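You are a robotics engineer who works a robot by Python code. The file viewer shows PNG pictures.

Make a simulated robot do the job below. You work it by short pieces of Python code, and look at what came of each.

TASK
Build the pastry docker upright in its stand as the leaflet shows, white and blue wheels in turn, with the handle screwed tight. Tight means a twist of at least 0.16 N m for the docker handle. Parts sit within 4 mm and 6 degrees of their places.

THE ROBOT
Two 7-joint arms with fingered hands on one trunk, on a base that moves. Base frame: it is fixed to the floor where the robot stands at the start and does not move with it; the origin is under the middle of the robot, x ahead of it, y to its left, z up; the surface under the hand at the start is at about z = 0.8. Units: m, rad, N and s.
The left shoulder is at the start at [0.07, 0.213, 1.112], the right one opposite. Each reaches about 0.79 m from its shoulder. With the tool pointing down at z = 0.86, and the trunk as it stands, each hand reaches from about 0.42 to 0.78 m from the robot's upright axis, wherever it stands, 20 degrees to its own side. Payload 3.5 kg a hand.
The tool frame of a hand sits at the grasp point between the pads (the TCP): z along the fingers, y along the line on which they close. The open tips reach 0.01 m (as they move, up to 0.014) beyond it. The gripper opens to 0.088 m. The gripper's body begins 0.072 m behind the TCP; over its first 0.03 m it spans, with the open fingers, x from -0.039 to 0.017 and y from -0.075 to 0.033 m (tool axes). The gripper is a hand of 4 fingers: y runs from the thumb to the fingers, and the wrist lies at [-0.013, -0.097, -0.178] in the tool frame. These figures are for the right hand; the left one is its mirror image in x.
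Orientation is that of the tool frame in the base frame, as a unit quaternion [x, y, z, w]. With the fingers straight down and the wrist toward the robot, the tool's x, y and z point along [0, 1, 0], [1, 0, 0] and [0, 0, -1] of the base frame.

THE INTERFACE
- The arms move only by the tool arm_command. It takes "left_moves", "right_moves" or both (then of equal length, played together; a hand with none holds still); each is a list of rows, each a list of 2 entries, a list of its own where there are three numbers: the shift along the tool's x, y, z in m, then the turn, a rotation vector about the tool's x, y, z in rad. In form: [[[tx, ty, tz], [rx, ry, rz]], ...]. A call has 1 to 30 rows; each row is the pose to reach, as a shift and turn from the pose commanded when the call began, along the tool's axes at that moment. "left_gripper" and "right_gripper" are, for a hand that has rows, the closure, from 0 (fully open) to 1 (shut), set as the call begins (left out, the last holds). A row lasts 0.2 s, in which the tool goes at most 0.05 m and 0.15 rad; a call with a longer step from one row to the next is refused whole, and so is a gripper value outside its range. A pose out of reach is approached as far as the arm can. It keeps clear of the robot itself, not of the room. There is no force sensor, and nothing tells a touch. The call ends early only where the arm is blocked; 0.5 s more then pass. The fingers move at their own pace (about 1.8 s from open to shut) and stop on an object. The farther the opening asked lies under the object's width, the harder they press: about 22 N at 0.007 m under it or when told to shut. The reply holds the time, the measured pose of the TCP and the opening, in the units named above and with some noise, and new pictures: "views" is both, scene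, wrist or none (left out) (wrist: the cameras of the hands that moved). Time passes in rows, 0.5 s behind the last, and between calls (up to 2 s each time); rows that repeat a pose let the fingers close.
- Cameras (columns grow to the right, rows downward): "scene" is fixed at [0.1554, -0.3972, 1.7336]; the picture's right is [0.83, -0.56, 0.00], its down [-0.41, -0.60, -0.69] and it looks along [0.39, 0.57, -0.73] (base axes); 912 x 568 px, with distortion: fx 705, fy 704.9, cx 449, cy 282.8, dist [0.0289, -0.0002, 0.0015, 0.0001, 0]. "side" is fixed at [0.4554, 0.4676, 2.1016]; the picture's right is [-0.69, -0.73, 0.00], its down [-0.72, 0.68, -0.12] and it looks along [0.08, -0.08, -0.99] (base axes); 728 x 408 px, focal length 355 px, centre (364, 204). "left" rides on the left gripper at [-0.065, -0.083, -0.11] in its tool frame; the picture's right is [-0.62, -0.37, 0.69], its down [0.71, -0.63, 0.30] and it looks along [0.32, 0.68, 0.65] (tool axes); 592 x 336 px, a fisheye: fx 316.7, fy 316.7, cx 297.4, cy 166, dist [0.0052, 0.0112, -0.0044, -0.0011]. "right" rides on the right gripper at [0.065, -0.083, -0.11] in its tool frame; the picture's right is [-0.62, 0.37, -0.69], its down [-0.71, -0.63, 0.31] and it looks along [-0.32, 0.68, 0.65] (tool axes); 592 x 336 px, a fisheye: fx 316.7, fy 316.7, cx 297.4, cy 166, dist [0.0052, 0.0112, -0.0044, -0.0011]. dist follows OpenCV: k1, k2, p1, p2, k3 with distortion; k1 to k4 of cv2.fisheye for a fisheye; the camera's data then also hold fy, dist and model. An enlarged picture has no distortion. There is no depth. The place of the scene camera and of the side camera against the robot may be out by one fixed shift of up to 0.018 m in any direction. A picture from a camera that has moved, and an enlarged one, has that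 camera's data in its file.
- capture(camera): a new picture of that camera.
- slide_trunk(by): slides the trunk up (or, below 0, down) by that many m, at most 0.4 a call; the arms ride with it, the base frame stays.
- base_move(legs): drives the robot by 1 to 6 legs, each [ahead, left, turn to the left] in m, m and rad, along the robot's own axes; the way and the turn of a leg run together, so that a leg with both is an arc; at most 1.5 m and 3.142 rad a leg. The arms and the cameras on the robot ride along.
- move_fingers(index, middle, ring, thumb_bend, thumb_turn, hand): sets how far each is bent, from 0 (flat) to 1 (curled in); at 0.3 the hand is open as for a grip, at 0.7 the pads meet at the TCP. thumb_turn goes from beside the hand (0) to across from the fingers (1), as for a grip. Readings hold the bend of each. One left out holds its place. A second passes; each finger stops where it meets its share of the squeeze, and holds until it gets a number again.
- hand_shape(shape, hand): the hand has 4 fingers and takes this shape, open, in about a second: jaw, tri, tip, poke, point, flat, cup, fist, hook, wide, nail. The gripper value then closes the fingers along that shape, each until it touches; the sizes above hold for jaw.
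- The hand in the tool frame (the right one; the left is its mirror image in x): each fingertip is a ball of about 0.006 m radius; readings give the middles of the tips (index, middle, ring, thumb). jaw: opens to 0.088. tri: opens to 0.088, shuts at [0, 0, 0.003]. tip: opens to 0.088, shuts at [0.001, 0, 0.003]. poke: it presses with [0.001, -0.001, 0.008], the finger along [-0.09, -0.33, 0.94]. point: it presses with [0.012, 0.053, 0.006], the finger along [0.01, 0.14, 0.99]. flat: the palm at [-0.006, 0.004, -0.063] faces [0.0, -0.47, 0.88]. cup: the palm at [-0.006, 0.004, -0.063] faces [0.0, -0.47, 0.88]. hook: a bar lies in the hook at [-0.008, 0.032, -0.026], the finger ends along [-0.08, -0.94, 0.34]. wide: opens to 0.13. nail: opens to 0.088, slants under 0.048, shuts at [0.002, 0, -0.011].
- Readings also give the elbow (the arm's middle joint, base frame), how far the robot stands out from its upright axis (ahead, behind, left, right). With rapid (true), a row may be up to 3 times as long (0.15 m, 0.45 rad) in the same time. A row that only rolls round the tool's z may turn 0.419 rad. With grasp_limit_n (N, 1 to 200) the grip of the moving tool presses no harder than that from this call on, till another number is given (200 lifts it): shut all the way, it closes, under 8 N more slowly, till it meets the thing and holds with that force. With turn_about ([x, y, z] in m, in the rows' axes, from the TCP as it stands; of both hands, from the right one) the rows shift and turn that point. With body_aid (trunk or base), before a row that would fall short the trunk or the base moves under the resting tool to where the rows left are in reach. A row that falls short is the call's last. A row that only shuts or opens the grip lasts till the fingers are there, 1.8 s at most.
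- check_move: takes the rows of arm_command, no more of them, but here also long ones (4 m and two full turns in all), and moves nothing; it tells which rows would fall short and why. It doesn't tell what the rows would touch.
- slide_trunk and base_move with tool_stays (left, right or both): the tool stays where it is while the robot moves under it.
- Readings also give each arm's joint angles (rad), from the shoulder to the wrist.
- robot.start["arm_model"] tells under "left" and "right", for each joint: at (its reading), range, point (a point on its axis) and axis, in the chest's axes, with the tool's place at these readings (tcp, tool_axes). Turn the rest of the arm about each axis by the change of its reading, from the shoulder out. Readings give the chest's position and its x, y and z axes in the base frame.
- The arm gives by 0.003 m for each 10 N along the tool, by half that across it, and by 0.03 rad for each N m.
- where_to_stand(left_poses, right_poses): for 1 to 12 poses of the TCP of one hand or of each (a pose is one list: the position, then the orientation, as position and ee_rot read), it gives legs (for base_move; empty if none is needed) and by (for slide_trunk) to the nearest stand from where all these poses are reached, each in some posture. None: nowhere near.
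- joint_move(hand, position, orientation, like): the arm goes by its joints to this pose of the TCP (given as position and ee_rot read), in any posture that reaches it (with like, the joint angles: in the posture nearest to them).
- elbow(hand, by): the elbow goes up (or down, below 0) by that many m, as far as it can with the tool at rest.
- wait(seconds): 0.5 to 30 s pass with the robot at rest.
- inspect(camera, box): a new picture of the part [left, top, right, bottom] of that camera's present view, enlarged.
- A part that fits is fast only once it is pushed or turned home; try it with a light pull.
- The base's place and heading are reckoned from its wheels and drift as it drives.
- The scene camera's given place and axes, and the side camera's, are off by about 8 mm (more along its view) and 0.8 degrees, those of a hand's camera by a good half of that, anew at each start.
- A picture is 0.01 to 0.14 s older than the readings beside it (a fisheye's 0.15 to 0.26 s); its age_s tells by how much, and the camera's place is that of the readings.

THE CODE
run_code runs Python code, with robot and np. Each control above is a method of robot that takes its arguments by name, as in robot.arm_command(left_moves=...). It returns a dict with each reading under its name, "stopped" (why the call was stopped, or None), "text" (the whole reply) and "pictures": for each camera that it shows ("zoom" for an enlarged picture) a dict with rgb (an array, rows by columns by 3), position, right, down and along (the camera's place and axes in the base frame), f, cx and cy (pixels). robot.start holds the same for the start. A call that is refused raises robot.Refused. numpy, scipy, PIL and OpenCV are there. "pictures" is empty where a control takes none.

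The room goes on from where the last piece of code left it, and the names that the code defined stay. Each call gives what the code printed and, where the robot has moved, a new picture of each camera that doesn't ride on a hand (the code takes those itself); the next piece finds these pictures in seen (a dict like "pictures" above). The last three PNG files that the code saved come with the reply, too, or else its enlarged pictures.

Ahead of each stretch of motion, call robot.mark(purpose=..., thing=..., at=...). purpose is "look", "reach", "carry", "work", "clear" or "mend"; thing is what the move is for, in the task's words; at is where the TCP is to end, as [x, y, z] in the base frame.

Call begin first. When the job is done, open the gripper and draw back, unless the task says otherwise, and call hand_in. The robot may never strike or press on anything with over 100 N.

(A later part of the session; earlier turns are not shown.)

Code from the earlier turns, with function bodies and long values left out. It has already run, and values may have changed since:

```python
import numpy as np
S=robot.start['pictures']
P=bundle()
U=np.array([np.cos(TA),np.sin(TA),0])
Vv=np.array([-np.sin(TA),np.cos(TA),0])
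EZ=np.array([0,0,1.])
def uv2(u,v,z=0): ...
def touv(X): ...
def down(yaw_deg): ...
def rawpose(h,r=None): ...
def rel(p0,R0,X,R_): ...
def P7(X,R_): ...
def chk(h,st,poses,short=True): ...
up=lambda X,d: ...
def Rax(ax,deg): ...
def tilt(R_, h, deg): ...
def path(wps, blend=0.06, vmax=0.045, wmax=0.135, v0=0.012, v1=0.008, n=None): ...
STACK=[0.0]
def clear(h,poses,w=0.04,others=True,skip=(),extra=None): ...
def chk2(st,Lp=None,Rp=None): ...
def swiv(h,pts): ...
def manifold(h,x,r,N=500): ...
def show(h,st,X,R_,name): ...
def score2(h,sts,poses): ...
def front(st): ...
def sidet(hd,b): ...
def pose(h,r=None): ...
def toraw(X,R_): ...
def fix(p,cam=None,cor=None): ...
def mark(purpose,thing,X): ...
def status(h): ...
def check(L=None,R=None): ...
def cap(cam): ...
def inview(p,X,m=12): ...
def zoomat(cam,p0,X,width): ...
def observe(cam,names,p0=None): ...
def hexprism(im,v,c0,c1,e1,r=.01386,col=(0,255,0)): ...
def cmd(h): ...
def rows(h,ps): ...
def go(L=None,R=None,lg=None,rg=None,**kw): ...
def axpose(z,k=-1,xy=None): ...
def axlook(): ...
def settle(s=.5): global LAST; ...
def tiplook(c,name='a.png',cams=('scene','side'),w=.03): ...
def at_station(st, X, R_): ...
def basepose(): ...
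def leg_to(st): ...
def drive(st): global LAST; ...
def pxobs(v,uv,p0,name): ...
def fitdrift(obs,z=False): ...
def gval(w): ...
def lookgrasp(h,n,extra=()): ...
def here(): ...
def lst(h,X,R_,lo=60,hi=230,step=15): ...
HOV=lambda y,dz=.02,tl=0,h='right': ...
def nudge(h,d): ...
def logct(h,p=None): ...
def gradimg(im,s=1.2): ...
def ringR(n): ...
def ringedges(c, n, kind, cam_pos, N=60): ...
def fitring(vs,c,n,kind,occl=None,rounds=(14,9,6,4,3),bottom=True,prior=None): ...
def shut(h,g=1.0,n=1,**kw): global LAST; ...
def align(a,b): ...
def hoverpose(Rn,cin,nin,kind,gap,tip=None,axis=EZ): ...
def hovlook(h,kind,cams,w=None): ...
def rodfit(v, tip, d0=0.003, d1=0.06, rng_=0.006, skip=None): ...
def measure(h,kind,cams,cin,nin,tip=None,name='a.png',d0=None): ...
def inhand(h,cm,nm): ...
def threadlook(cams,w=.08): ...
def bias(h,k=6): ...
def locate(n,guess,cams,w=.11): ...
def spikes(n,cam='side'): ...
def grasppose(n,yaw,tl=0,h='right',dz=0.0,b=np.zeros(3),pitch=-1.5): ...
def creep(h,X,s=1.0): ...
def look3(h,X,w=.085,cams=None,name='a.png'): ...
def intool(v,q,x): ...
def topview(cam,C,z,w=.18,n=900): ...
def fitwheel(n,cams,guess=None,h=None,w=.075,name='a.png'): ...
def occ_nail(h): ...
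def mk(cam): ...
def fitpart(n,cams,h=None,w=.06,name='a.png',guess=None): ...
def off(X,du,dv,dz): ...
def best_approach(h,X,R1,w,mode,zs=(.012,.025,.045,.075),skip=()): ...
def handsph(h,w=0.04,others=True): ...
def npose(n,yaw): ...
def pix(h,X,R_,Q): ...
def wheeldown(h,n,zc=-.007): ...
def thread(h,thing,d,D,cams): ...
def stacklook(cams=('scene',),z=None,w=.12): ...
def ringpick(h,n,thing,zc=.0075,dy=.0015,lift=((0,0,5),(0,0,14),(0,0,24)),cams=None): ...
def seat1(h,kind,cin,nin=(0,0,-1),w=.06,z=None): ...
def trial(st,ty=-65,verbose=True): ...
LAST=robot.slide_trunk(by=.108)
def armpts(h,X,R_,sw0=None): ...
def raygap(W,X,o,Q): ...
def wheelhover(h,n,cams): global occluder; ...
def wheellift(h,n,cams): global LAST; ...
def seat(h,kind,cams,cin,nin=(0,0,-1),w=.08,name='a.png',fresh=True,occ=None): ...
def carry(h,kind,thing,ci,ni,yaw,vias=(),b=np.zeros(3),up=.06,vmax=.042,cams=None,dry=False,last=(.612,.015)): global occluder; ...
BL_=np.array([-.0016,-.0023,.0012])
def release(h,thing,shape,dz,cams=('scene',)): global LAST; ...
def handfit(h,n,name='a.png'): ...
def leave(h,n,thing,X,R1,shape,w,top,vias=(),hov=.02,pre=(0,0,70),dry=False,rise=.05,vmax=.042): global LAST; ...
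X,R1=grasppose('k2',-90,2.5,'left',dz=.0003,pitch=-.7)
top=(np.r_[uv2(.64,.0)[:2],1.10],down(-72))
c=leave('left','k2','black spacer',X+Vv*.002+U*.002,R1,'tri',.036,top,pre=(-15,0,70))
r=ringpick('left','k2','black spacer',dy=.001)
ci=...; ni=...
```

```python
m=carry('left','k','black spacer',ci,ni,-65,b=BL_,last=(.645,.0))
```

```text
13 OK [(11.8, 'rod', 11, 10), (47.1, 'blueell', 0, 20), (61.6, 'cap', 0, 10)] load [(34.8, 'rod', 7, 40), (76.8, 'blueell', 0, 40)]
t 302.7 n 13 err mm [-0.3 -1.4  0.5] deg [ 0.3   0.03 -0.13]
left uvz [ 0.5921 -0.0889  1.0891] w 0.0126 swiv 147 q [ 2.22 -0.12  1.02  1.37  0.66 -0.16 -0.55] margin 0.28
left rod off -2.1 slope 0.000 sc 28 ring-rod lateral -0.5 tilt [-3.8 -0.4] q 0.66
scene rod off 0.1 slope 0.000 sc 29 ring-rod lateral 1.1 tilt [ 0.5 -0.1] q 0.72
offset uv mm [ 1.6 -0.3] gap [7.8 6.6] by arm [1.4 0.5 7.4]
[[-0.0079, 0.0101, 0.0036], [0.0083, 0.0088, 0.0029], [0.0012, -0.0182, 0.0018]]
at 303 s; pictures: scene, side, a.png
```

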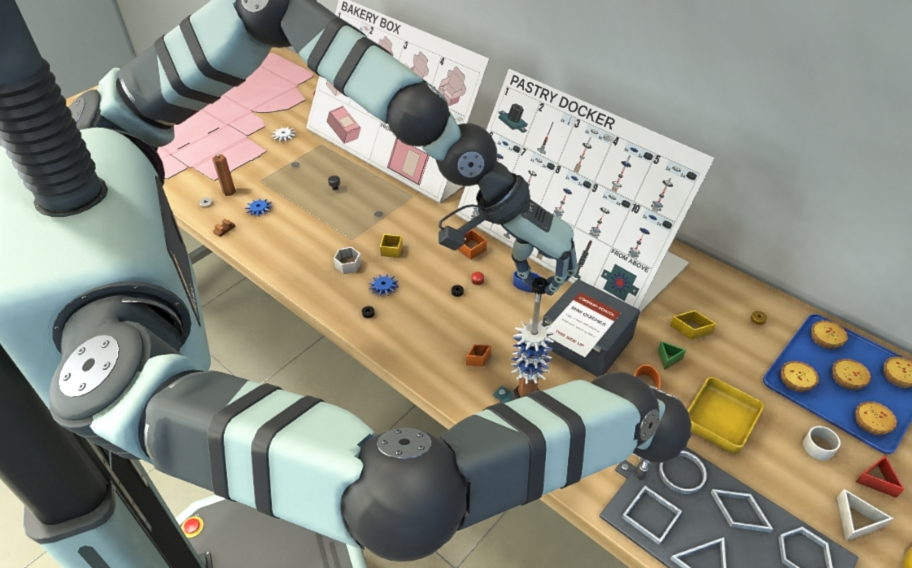

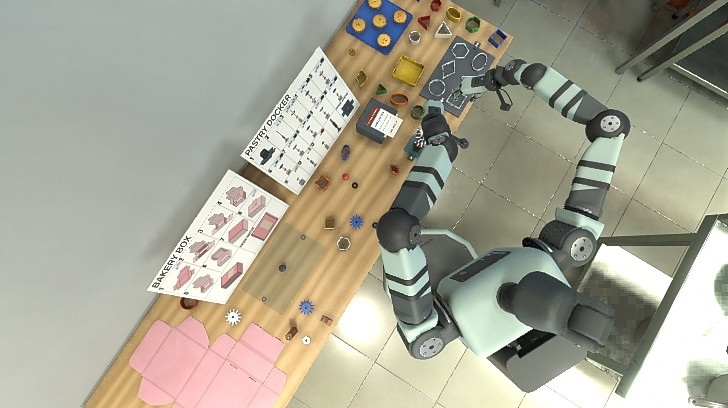

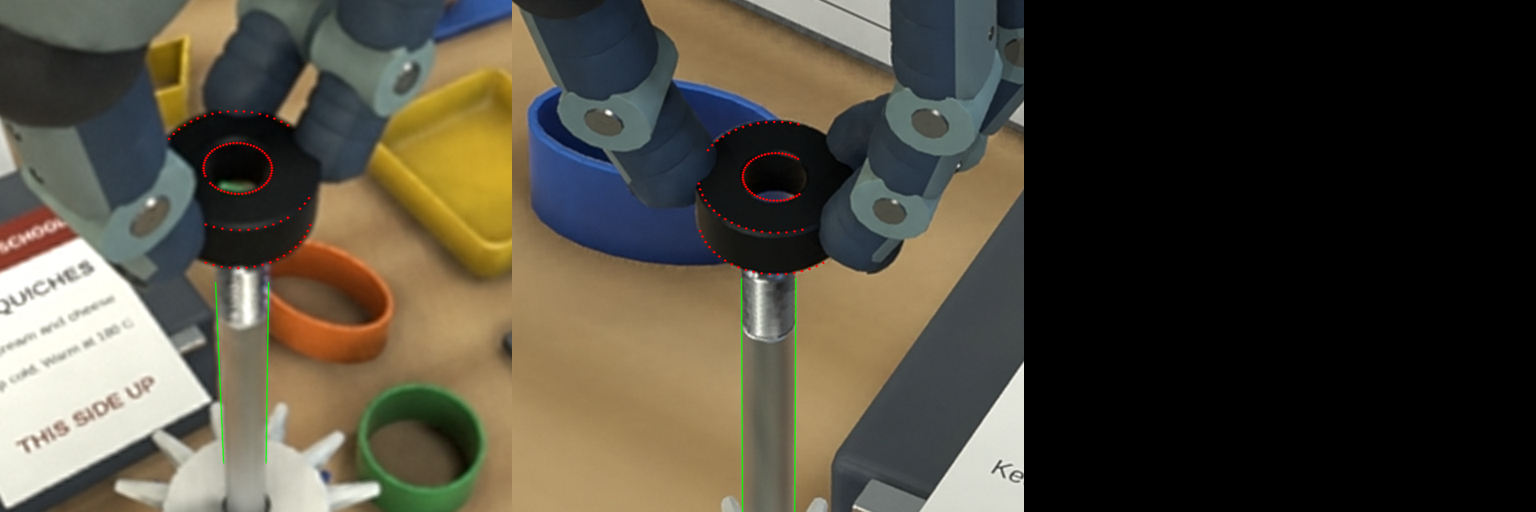

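```python
thread('left','black spacer',-U*.0016+Vv*.0001,.030,('scene','left'))
```

```text
t 304.7 n 6 err mm [-0.4  1.3  2. ] deg [ 0.34 -0.08 -0.13]
left uvz [ 0.5911 -0.0862  1.0606] w 0.0105 swiv 146 q [ 2.17 -0.13  1.    1.41  0.63 -0.09 -0.53] margin 0.27
[[-0.0079, 0.0101, 0.0036], [0.0083, 0.0088, 0.0029], [0.0206, -0.0037, -0.054], [0.0012, -0.0182, 0.0018]]
at 305 s; pictures: scene, side, a.png
```

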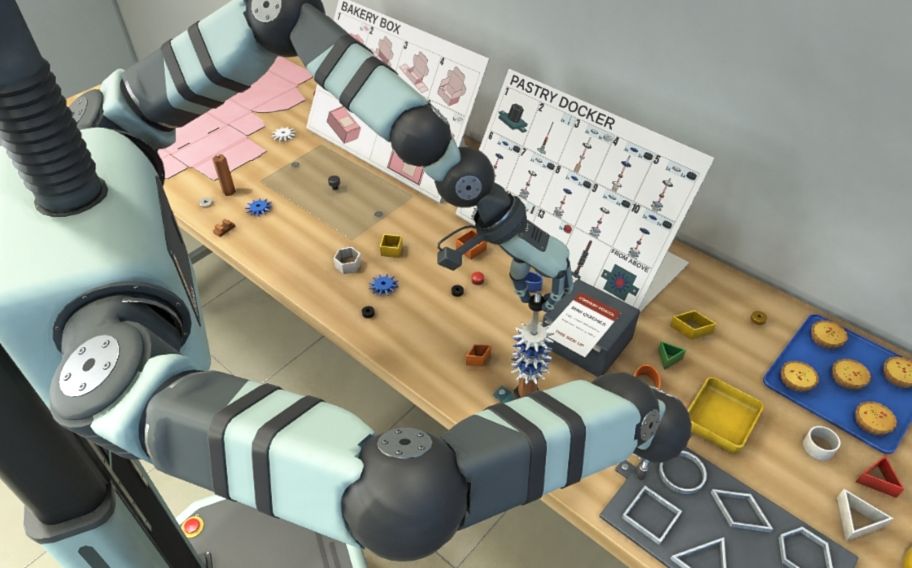

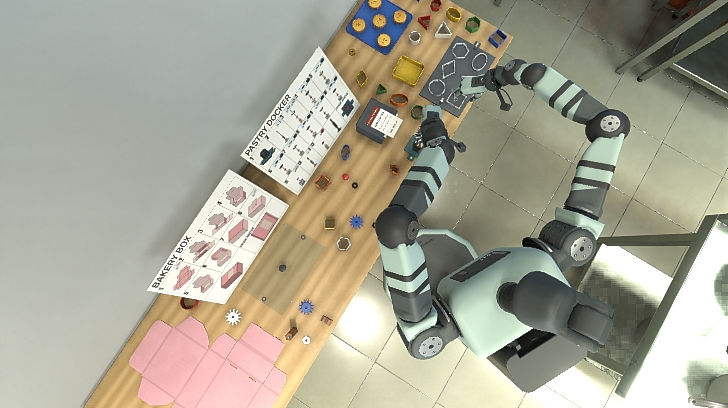

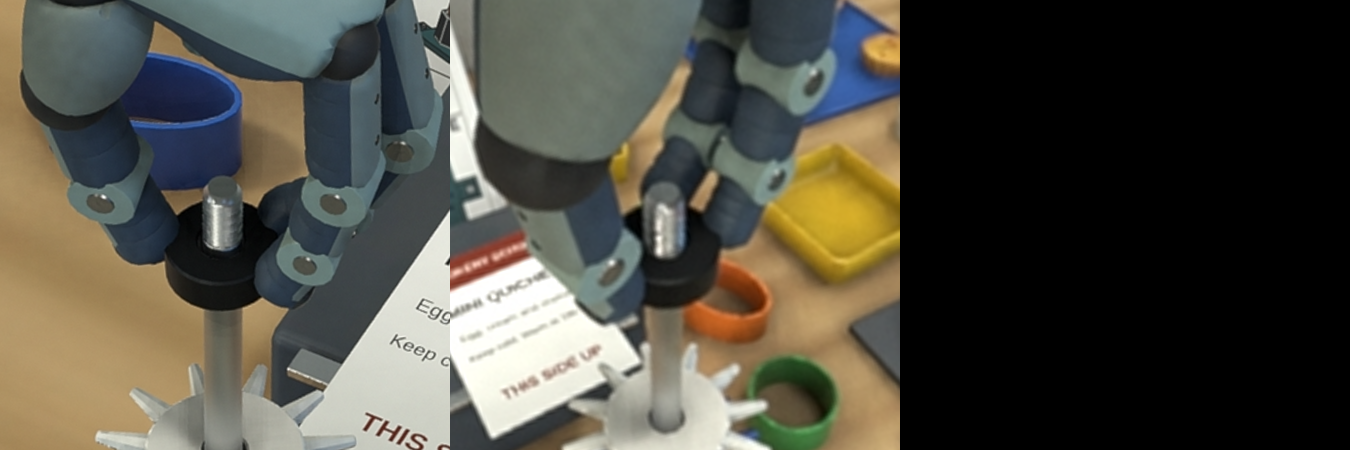

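```python
mark('clear','black spacer',cmd('left')[0])
shut('left',gval(.036),2);STACK[0]+=.009
S['scene']=cap('scene');S['side']=cap('side');stacklook(w=.14)
cw,o=fitwheel('blueD',('scene','side'),name='c.png');print(touv(P['blueD']))
for yaw in(-14,-44,-74):
    X,R1=npose('blueD',yaw);print(yaw,clear('left',[(X+EZ*z,R1) for z in(0,.02,.05)],.047,'nail',skip=('table','blueD'))[:2])
X,R1=npose('blueD',-44)
top=(np.r_[uv2(.62,.02)[:2],1.10],down(-63))
_=leave('left','blueD','blue wheel',X,R1,'nail',.047,top,dry=True)
```

```text
t 306.3 w 0.0372 [[-0.0065, 0.0238, 0.0028], [0.0006, -0.0258, 0.0021]] None z 0.2617
scene [0.6342 0.2719 0.8089] spike 1.0 534
side [0.6339 0.2721 0.8089] spike 1.0 480
joint [0.634  0.272  0.8089] q 1.0832607954542113
[0.6339 0.2717 0.8043]
-14 [(22.1, 'k7', 0, 13), (30.5, 'ysq', 0, 32)]
-44 [(28.5, 'whex', 0, 13), (33.9, 'ysq', 0, 32)]
-74 [(8.1, 'whex', 0, 13), (41.5, 'ysq', 0, 31)]
6 13 OK
[(35.4, 'rod', 0, 37), (66.9, 'stack', 0, 10)] [(80.0, 'rod', 0, 3), (118.4, 'stack', 0, 0)] [(18.0, 'table', 12, 0), (29.6, 'whex', 12, 13), (41.8, 'ysq', 12, 31)] open [(84.0, 'rod', 0, 3), (111.7, 'stack', 1, 3)]
at 306 s; pictures: scene, side, b.png, c.png
```

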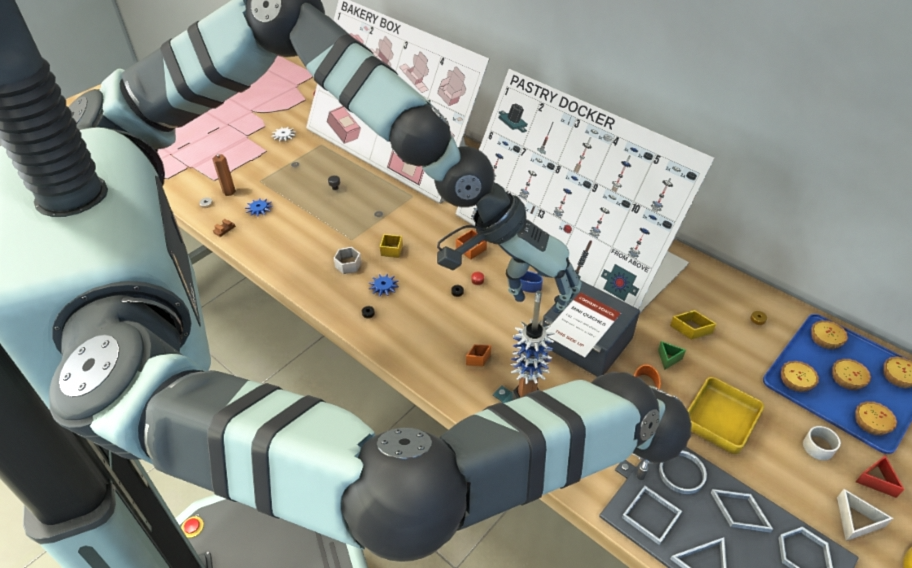

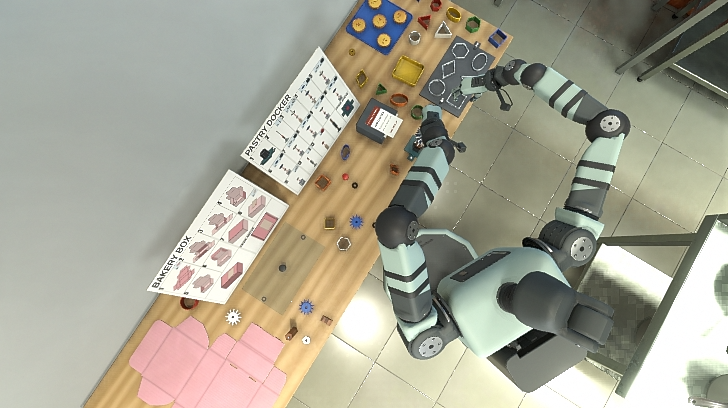

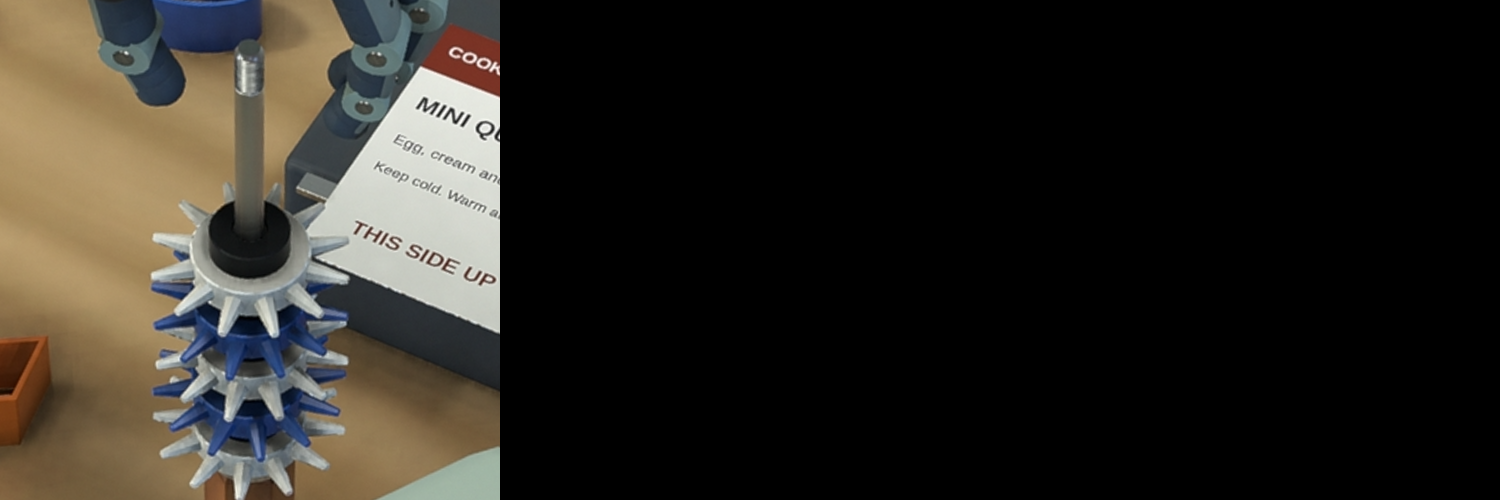

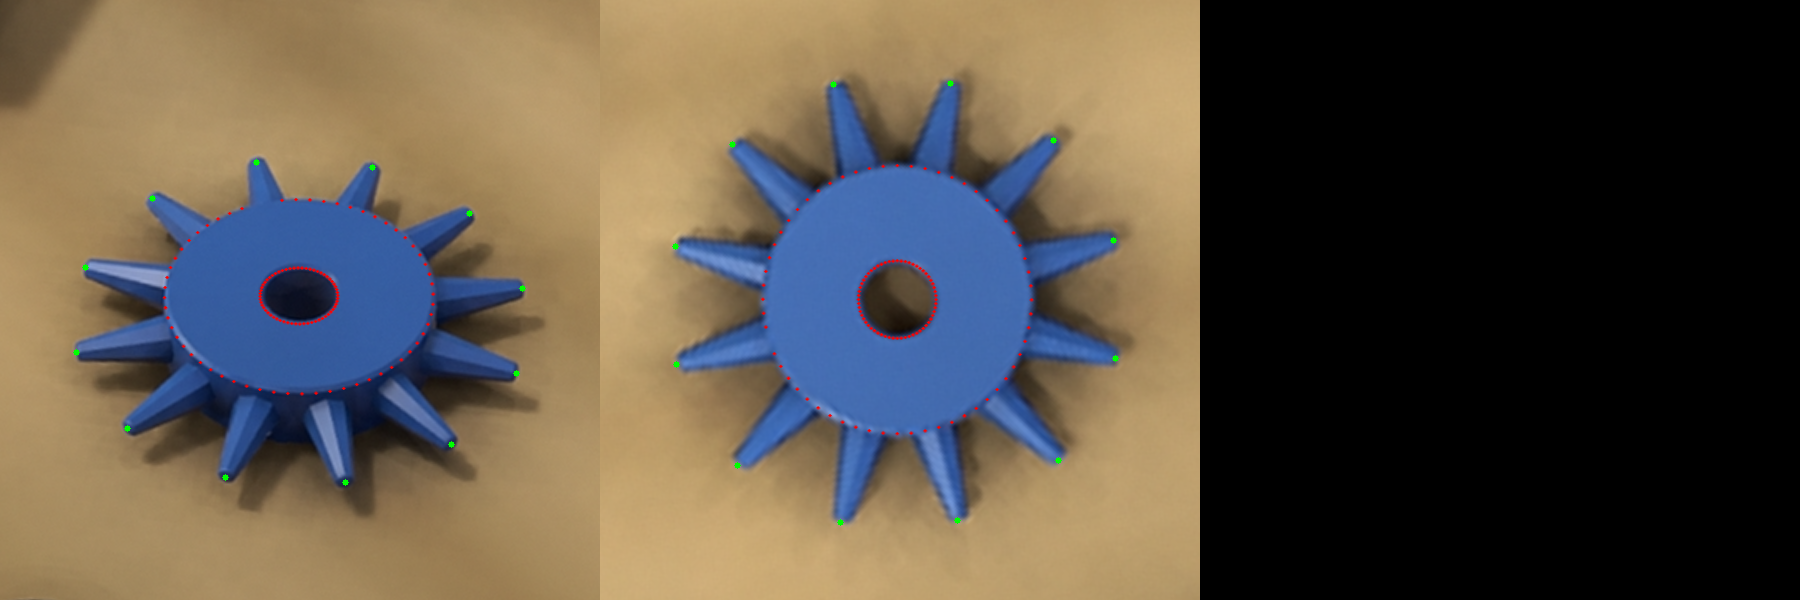

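```python
c=leave('left','blueD','blue wheel',off(X,2,3,0),R1,'nail',.047,top)
```

```text
6 13 OK
[(35.4, 'rod', 0, 37), (66.9, 'stack', 0, 10)] [(80.0, 'rod', 0, 3), (118.4, 'stack', 0, 0)] [(18.0, 'table', 12, 0), (26.1, 'whex', 12, 13), (38.9, 'ysq', 12, 31)] open [(84.1, 'rod', 0, 3), (112.1, 'stack', 1, 3)]
t 312.2 n 13 err mm [-0.6 -0.3  0.7] deg [-0.07  0.35  0.02]
left uvz [0.6352 0.2745 0.8131] w 0.0474 swiv 131 q [ 1.74  0.87  0.5   2.12  0.06  0.7  -1.15] margin 0.39
P in tool [-3.2  1.   8.3] by hand camera [ 0.6 -0.3  3.5] q 1.00 yaw -43.8 [[0.0, 0.0292, -0.0108], [0.007, -0.0033, -0.0392], [-0.0003, -0.0295, -0.0113]]
at 313 s; pictures: scene, side, a.png
```

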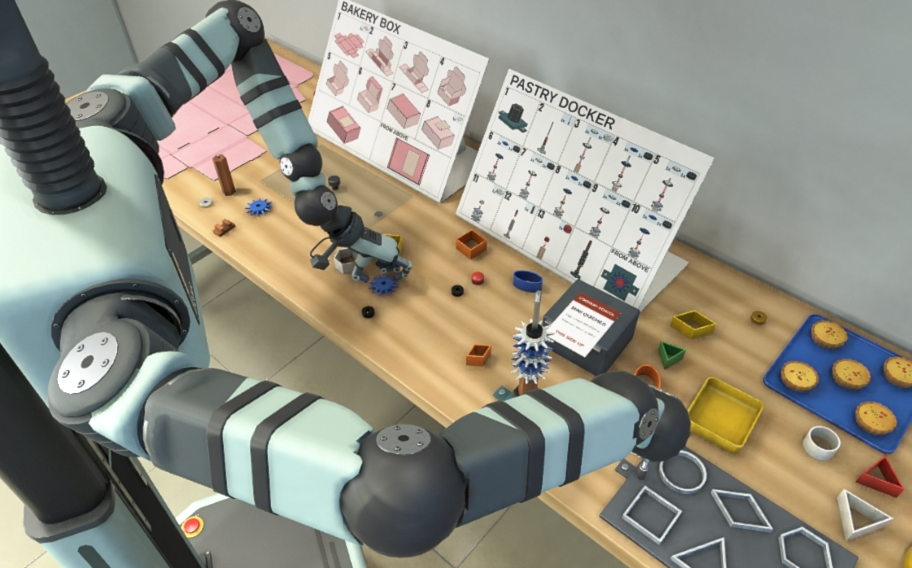

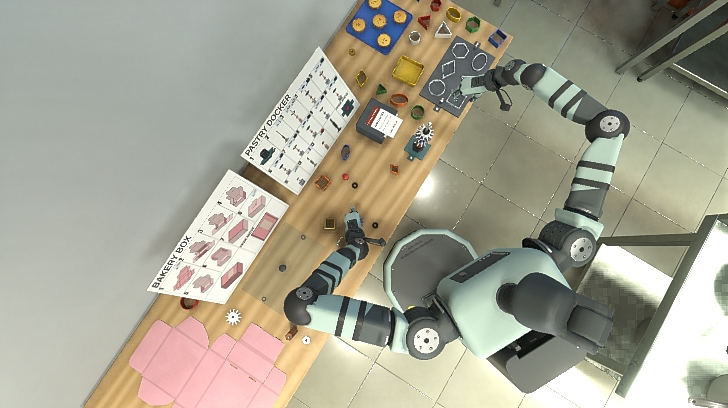

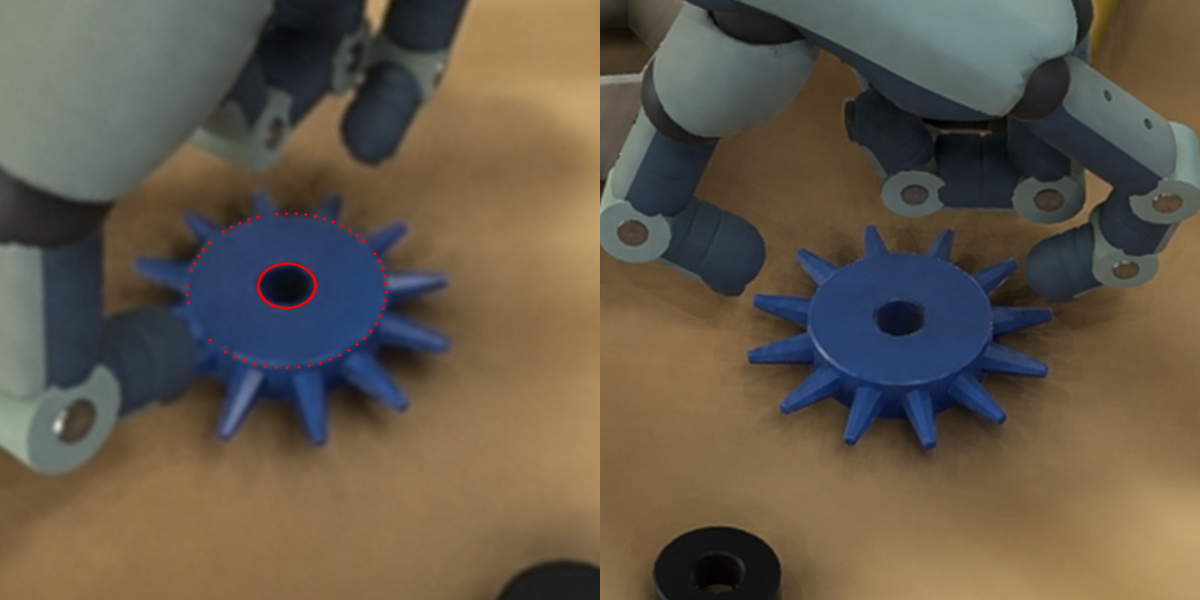

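```python
def wheelpick(n):
    wheeldown('left',n,-.0075)
    shut('left',1.0,3,grasp_limit_n=5)
    tp=np.array(LAST['left_fingertips']);s=tp[0,1]-tp[3,1];print('span',s*1e3,tp.round(4).tolist())
    look3('left',P[n],.11,name='c.png')
    if not .047<s<.052: print('NOT LIFTED');return None
    ci,ni=wheellift('left',n,('left','scene'))
    return seat('left',n[0],('left','scene'),np.array([ci[0],ci[1],-.0102]),np.array([.09,-.045,-.995]),name='b.png')
P['blueD']=c
r=wheelpick('blueD');print(r)
```

```text
t 313.7 n 3 err mm [-1.2  1.3  3.3] deg [0.08 0.31 0.02]
left uvz [0.6352 0.2769 0.7952] w 0.0472 swiv 131 q [ 1.7   0.86  0.51  2.09  0.02  0.69 -1.17] margin 0.43
[0.0, 0.0292, -0.0108] [-0.0003, -0.0295, -0.0113] TCP h -4.2 wheel in tool [-0.9  1.3 -9.1]
t 314.8 w 0.0381 [[-0.0011, 0.0239, -0.0115], [-0.0012, -0.0259, -0.0108]] None z -0.0038
span 49.8 [[-0.0011, 0.0239, -0.0115], [0.007, -0.0033, -0.0392], [0.0207, -0.0068, -0.046], [-0.0012, -0.0259, -0.0108]]
t 316.6 n 3 err mm [-0.7 -0.6 -0.9] deg [-0.07  0.35  0.18]
left uvz [0.6352 0.275  0.815 ] w 0.0258 swiv 130 q [ 1.78  0.88  0.5   2.15  0.09  0.7  -1.13] margin 0.37
span 47.4
   left [ 1.1 -2.3 -8.3] [ 0.017 -0.046 -0.999] q 0.85
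   scene [-1.8 -5.  -8.3] [ 0.065 -0.01  -0.998] q 0.96
tips [[-0.0031, 0.0173, -0.0074], [0.007, -0.0033, -0.0392], [-0.0007, -0.0301, -0.0092]] 0.0258 t 316.6
   left [ 0.2 -3.8 -8.3] [ 0.029 -0.005 -1.   ] q 0.56
   scene [-2.7 -5.8 -8.3] [ 0.063  0.019 -0.998] q 0.85
tips [[-0.0019, 0.0165, -0.0066], [0.0067, -0.0029, -0.0399], [-0.0007, -0.0301, -0.0092]] 0.0318 t 317.6
   left [ -0.8  -5.4 -10.2] [ 0.058 -0.007 -0.998] q 0.69
   scene [ -4.5  -5.6 -10.2] [ 0.065  0.018 -0.998] q 1.06
tips [[-0.0019, 0.0165, -0.0066], [0.0067, -0.0029, -0.0399], [-0.0007, -0.0301, -0.0092]] 0.0318 t 317.6
(array([-0.0008, -0.0054, -0.0102]), array([ 0.0617,  0.0058, -0.9981]))
at 318 s; pictures: scene, side, c.png, a.png, b.png
```

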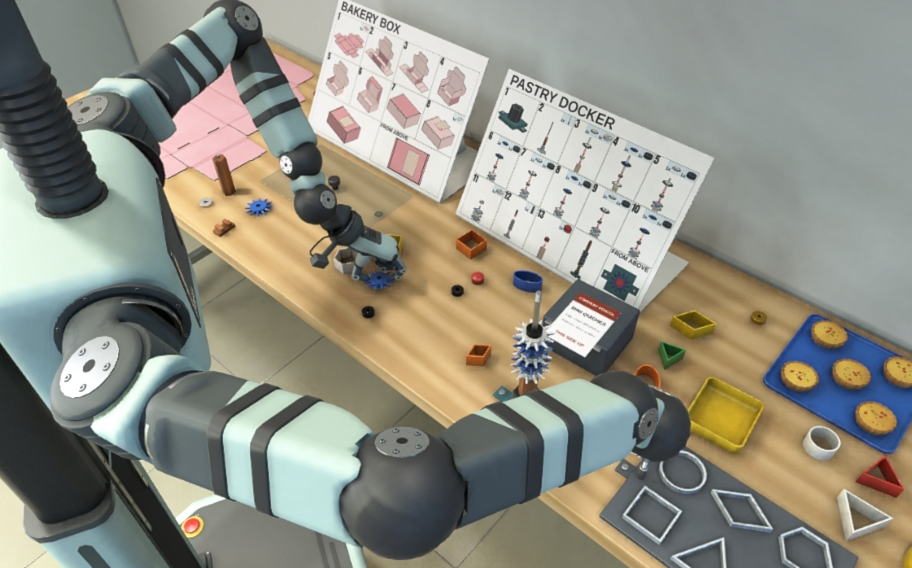

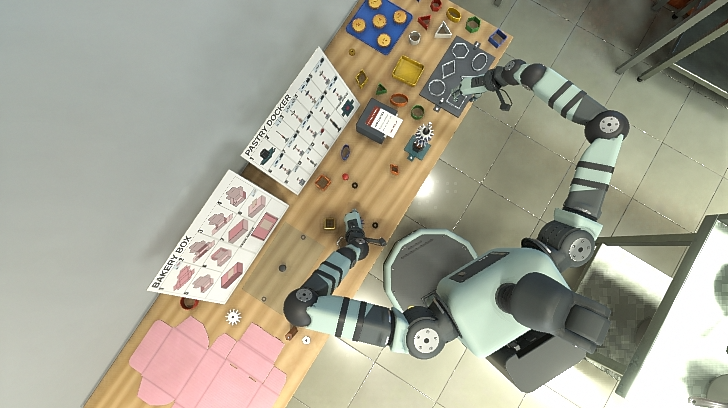

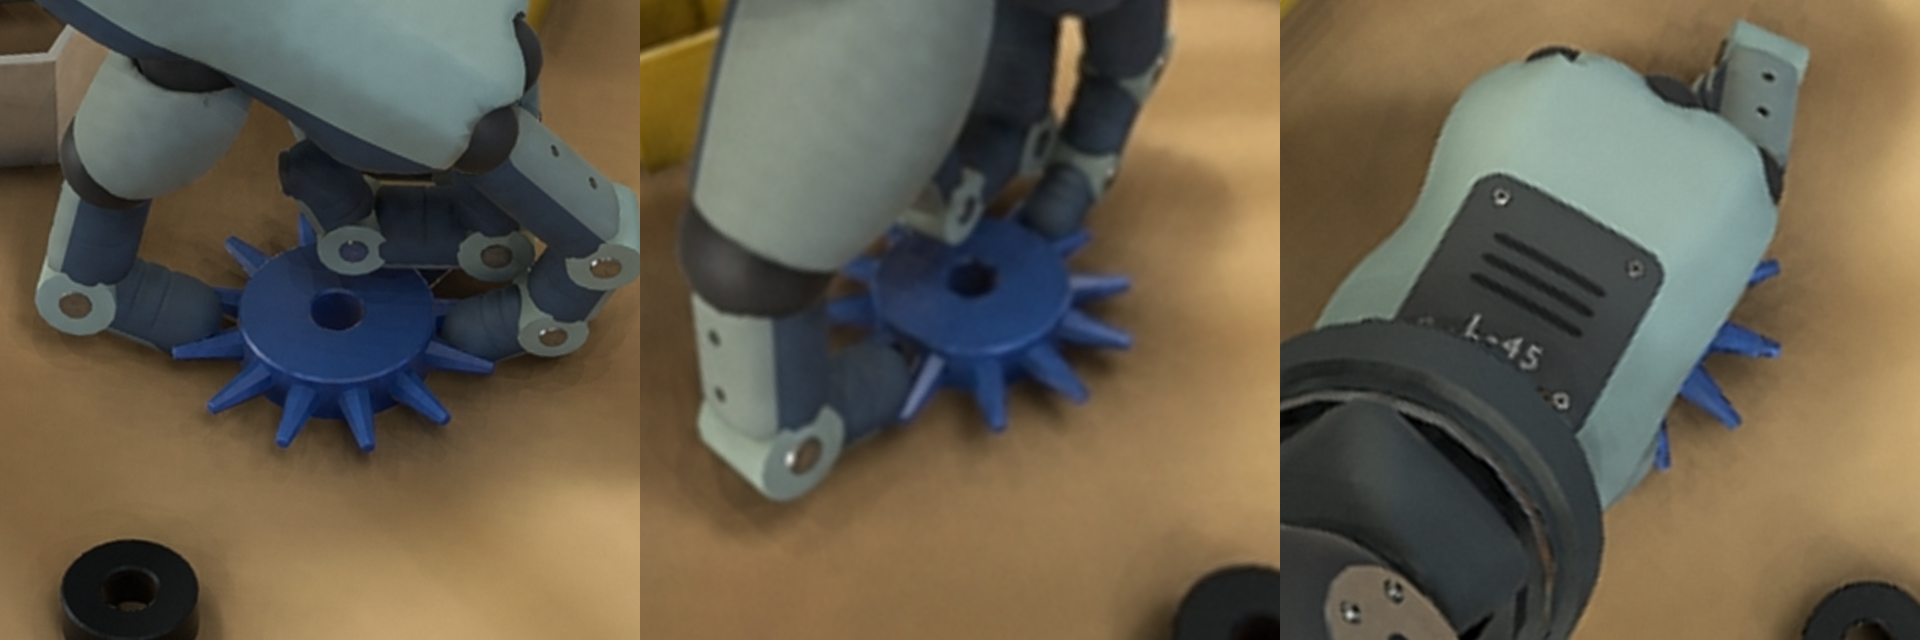

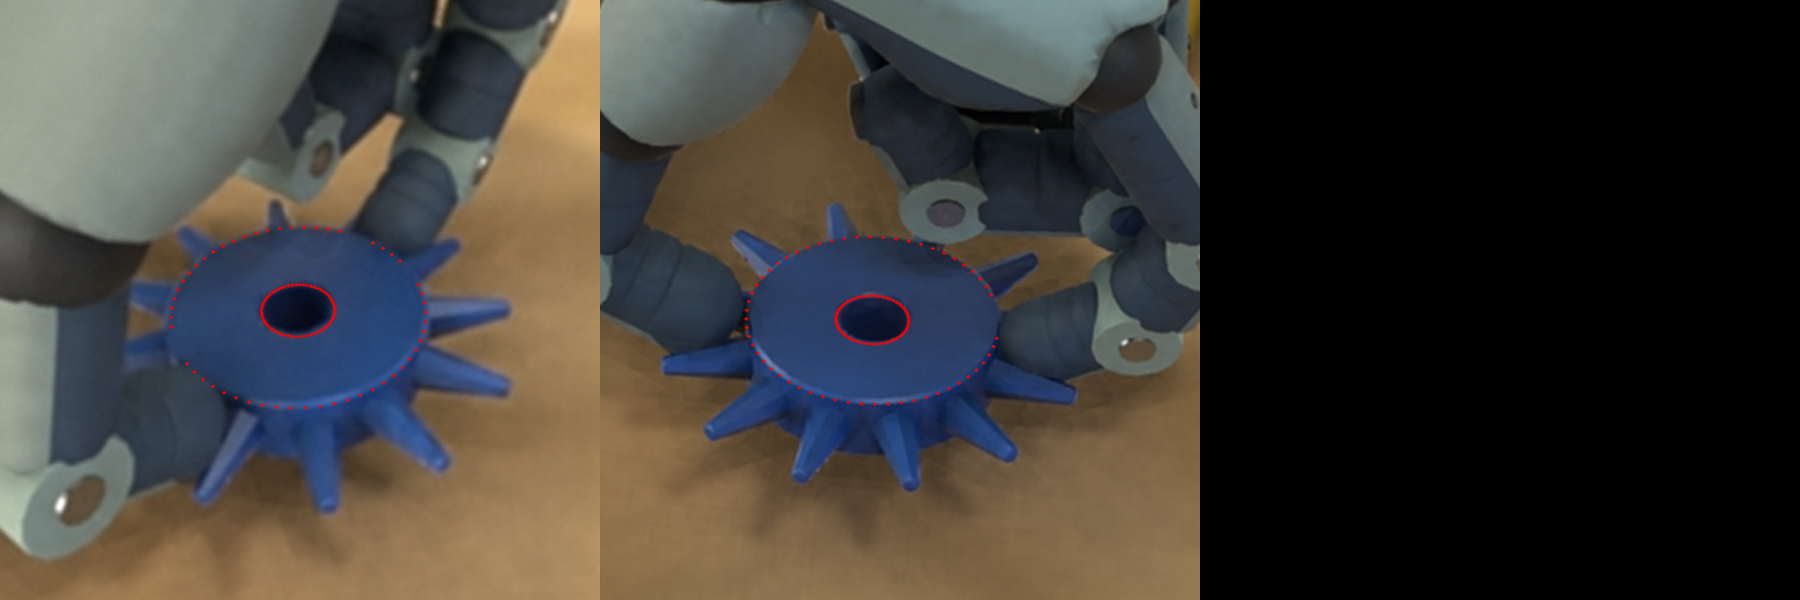

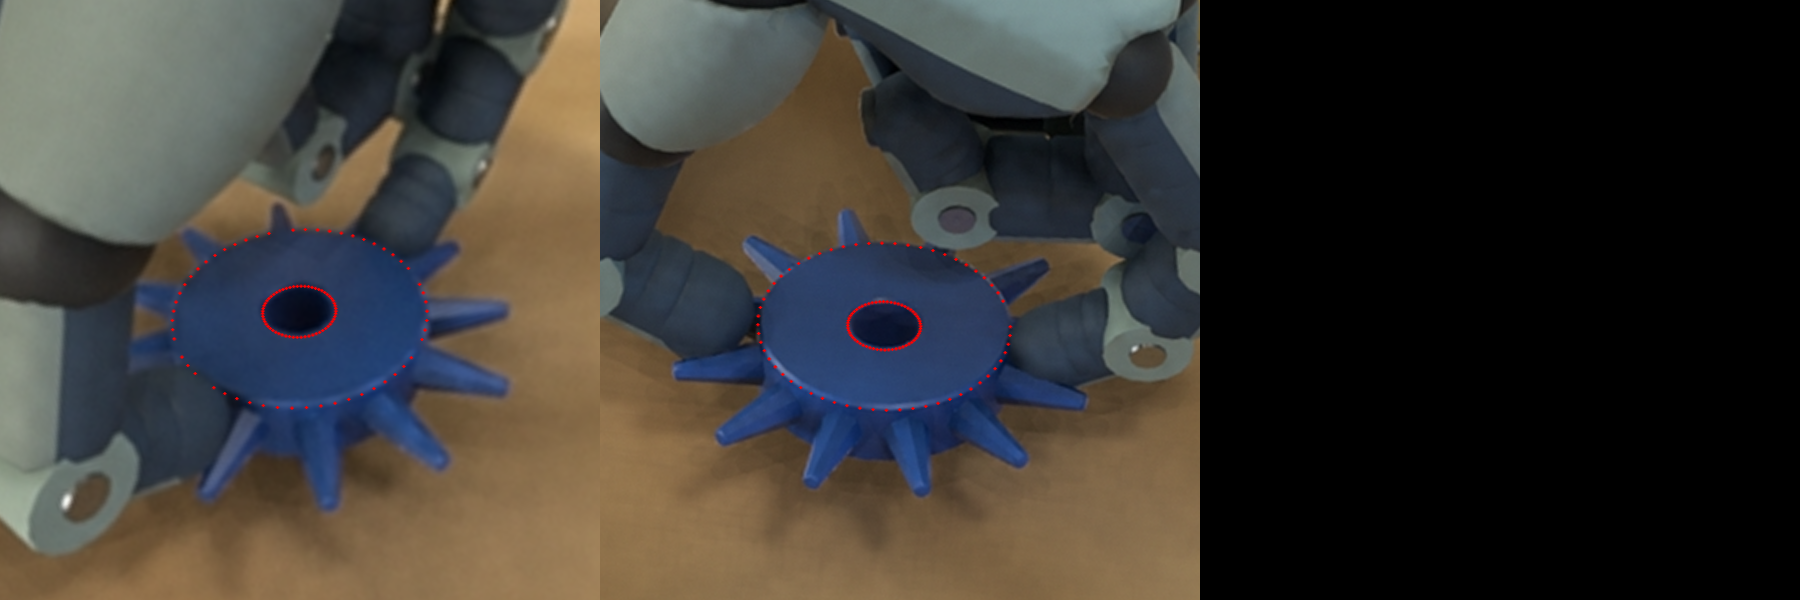

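```python
ci=np.array([-.0006,-.005,-.0098]);ni=r[1]
ps=carry('left','b','blue wheel',ci,ni,-65,b=BL_,dry=True)
if min(x[0] for x in clear('left',ps[1:],.035,'nail'))>10: m=carry('left','b','blue wheel',ci,ni,-65,b=BL_)
```

```text
16 OK [(18.2, 'rod', 14, 10), (56.1, 'whex', 0, 12), (61.6, 'table', 0, 10)] load [(16.1, 'rod', 10, 34), (64.4, 'table', 0, 34)]
16 OK [(18.2, 'rod', 14, 10), (56.1, 'whex', 0, 12), (61.6, 'table', 0, 10)] load [(16.1, 'rod', 10, 34), (64.4, 'table', 0, 34)]
t 321.8 n 16 err mm [ 2.8 -0.9  0.2] deg [-0.06  0.22  0.08]
left uvz [ 0.5966 -0.092   1.0787] w 0.0318 swiv 148 q [ 2.2  -0.16  1.02  1.3   0.69 -0.2  -0.57] margin 0.24
left rod off -2.5 slope 0.005 sc 23 ring-rod lateral 0.8 tilt [ 0.5 -0.6] q 0.68
scene rod off 0.1 slope 0.000 sc 30 ring-rod lateral 2.2 tilt [ 1.1 -0.8] q 0.93
offset uv mm [ 1.5 -1.6] gap [10.   7.5] by arm [4.7 0.3 7.2]
[[-0.0019, 0.0165, -0.0066], [0.0067, -0.0029, -0.0399], [-0.0007, -0.0301, -0.0092]]
at 322 s; pictures: scene, side, a.png
```

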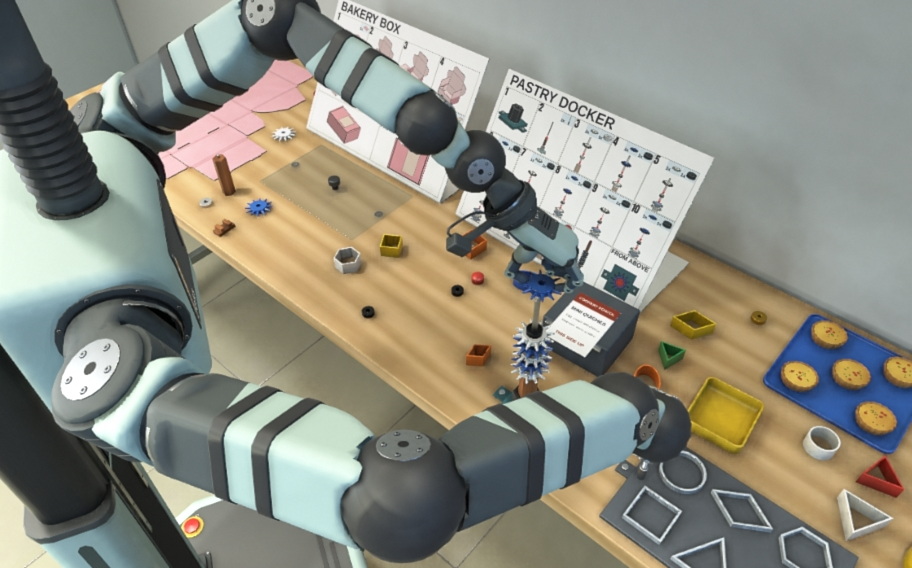

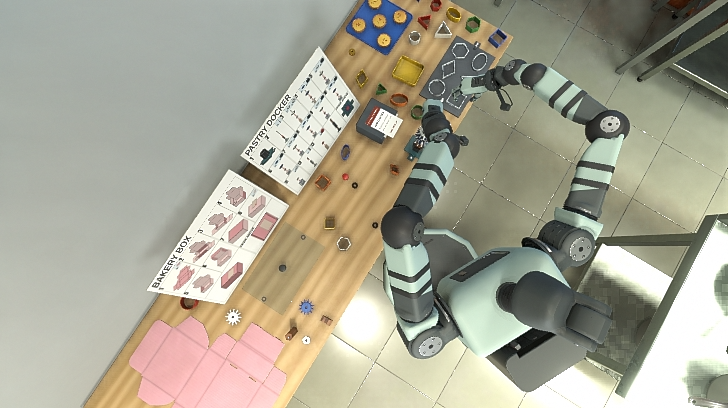

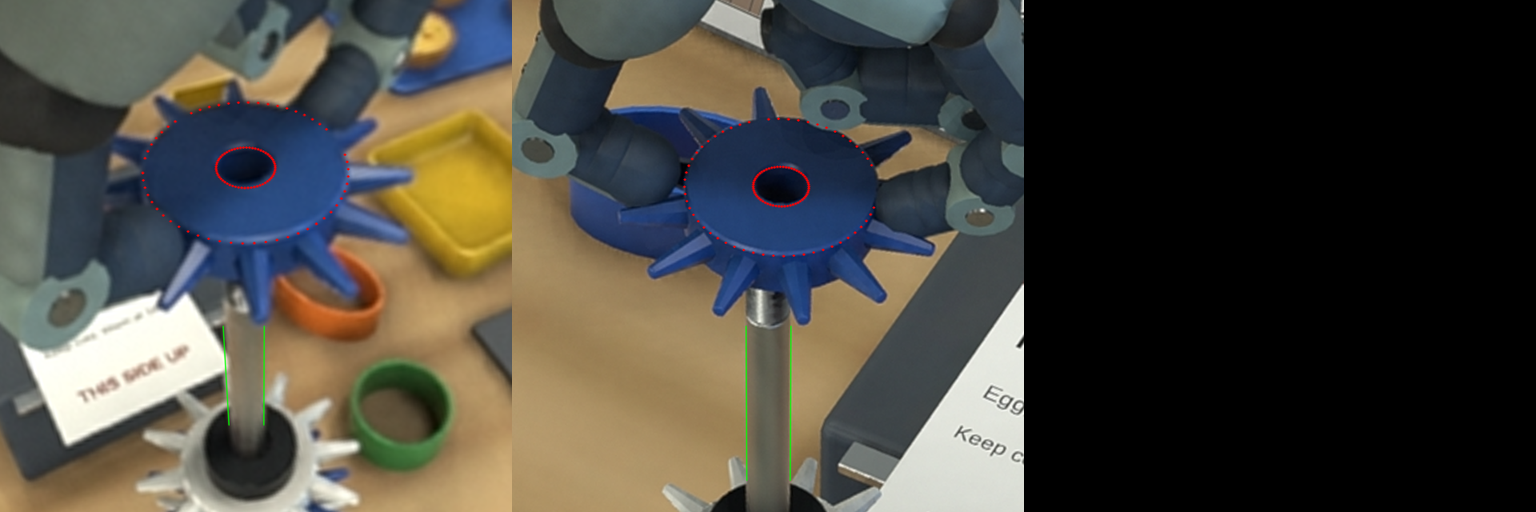

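```python
thread('left','blue wheel',-U*.0009+Vv*.0011,.024,('scene','left'))
```

```text
t 323.9 n 6 err mm [0.4 0.5 4.5] deg [-0.24  0.03  0.07]
left uvz [ 0.5937 -0.089   1.059 ] w 0.0316 swiv 147 q [ 2.17 -0.16  1.    1.34  0.67 -0.15 -0.56] margin 0.24
[[-0.0019, 0.0165, -0.0066], [0.0067, -0.0029, -0.0399], [0.0206, -0.0084, -0.0466], [-0.0007, -0.0301, -0.0092]]
at 324 s; pictures: scene, side, a.png
```

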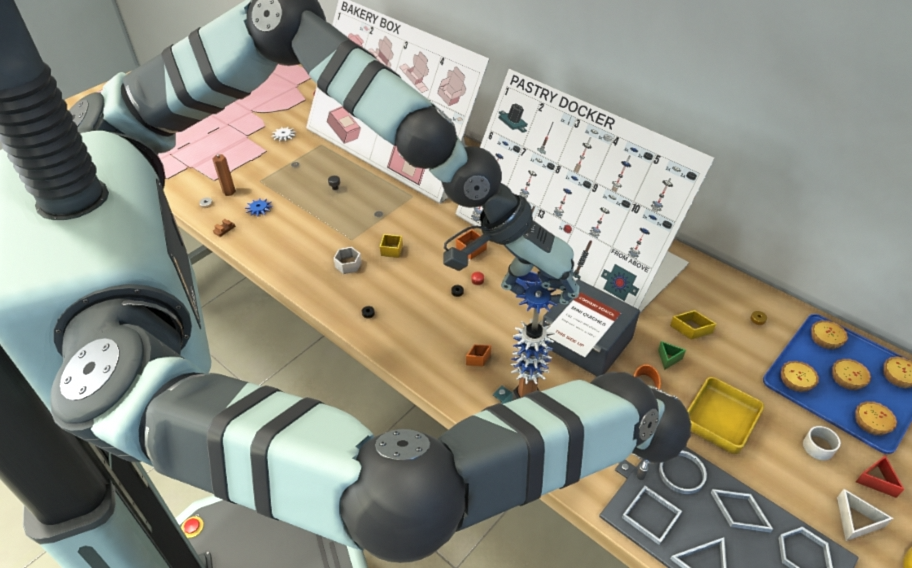

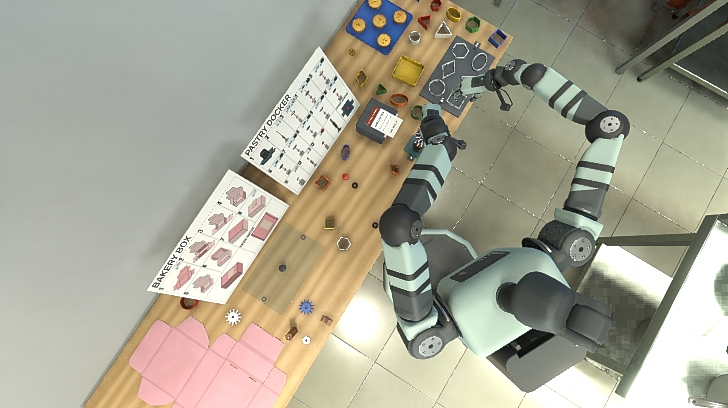

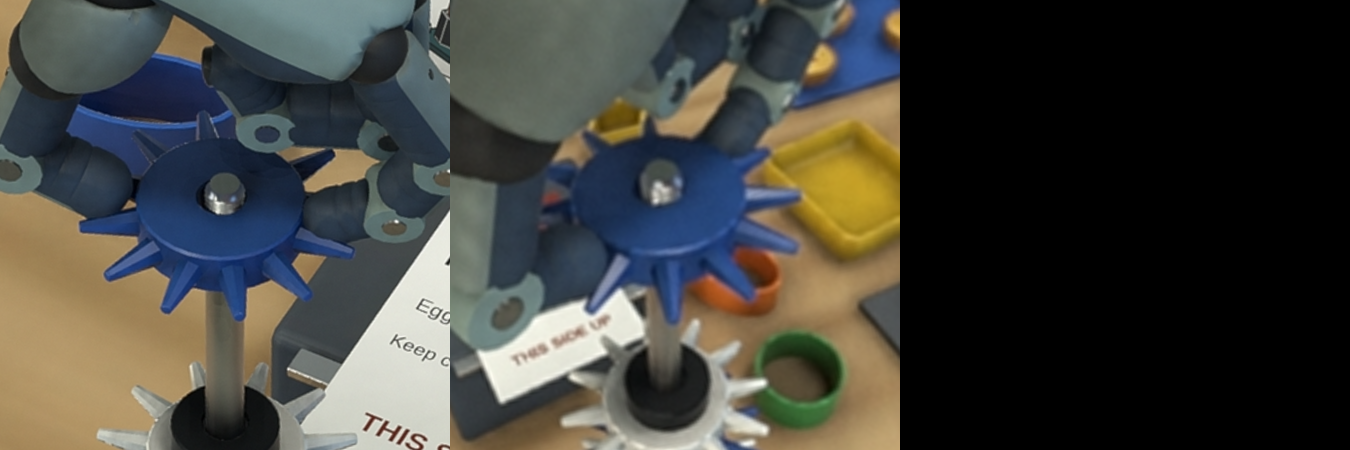

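```python
release('left','blue wheel','nail',.0097)
X,R1=grasppose('k1',-85,2.5,'left',dz=.0003,pitch=-.7)
top=(np.r_[uv2(.635,.01)[:2],1.10],down(-70))
_=leave('left','k1','black spacer',off(X,2,3,0),R1,'tri',.036,top,pre=(-10,0,70),dry=True)
```

```text
325.1 [0.11179999999999998]
6 11 OK
[(21.4, 'rod', 0, 27), (68.0, 'stack', 0, 10)] [(73.4, 'rod', 0, 0), (95.7, 'stack', 0, 0)] [(18.5, 'table', 10, 10), (20.1, 'cap', 10, 20), (64.0, 'blueell', 10, 23)] open [(78.3, 'rod', 0, 3), (86.3, 'stack', 1, 0)]
at 326 s; pictures: scene, side, b.png
```

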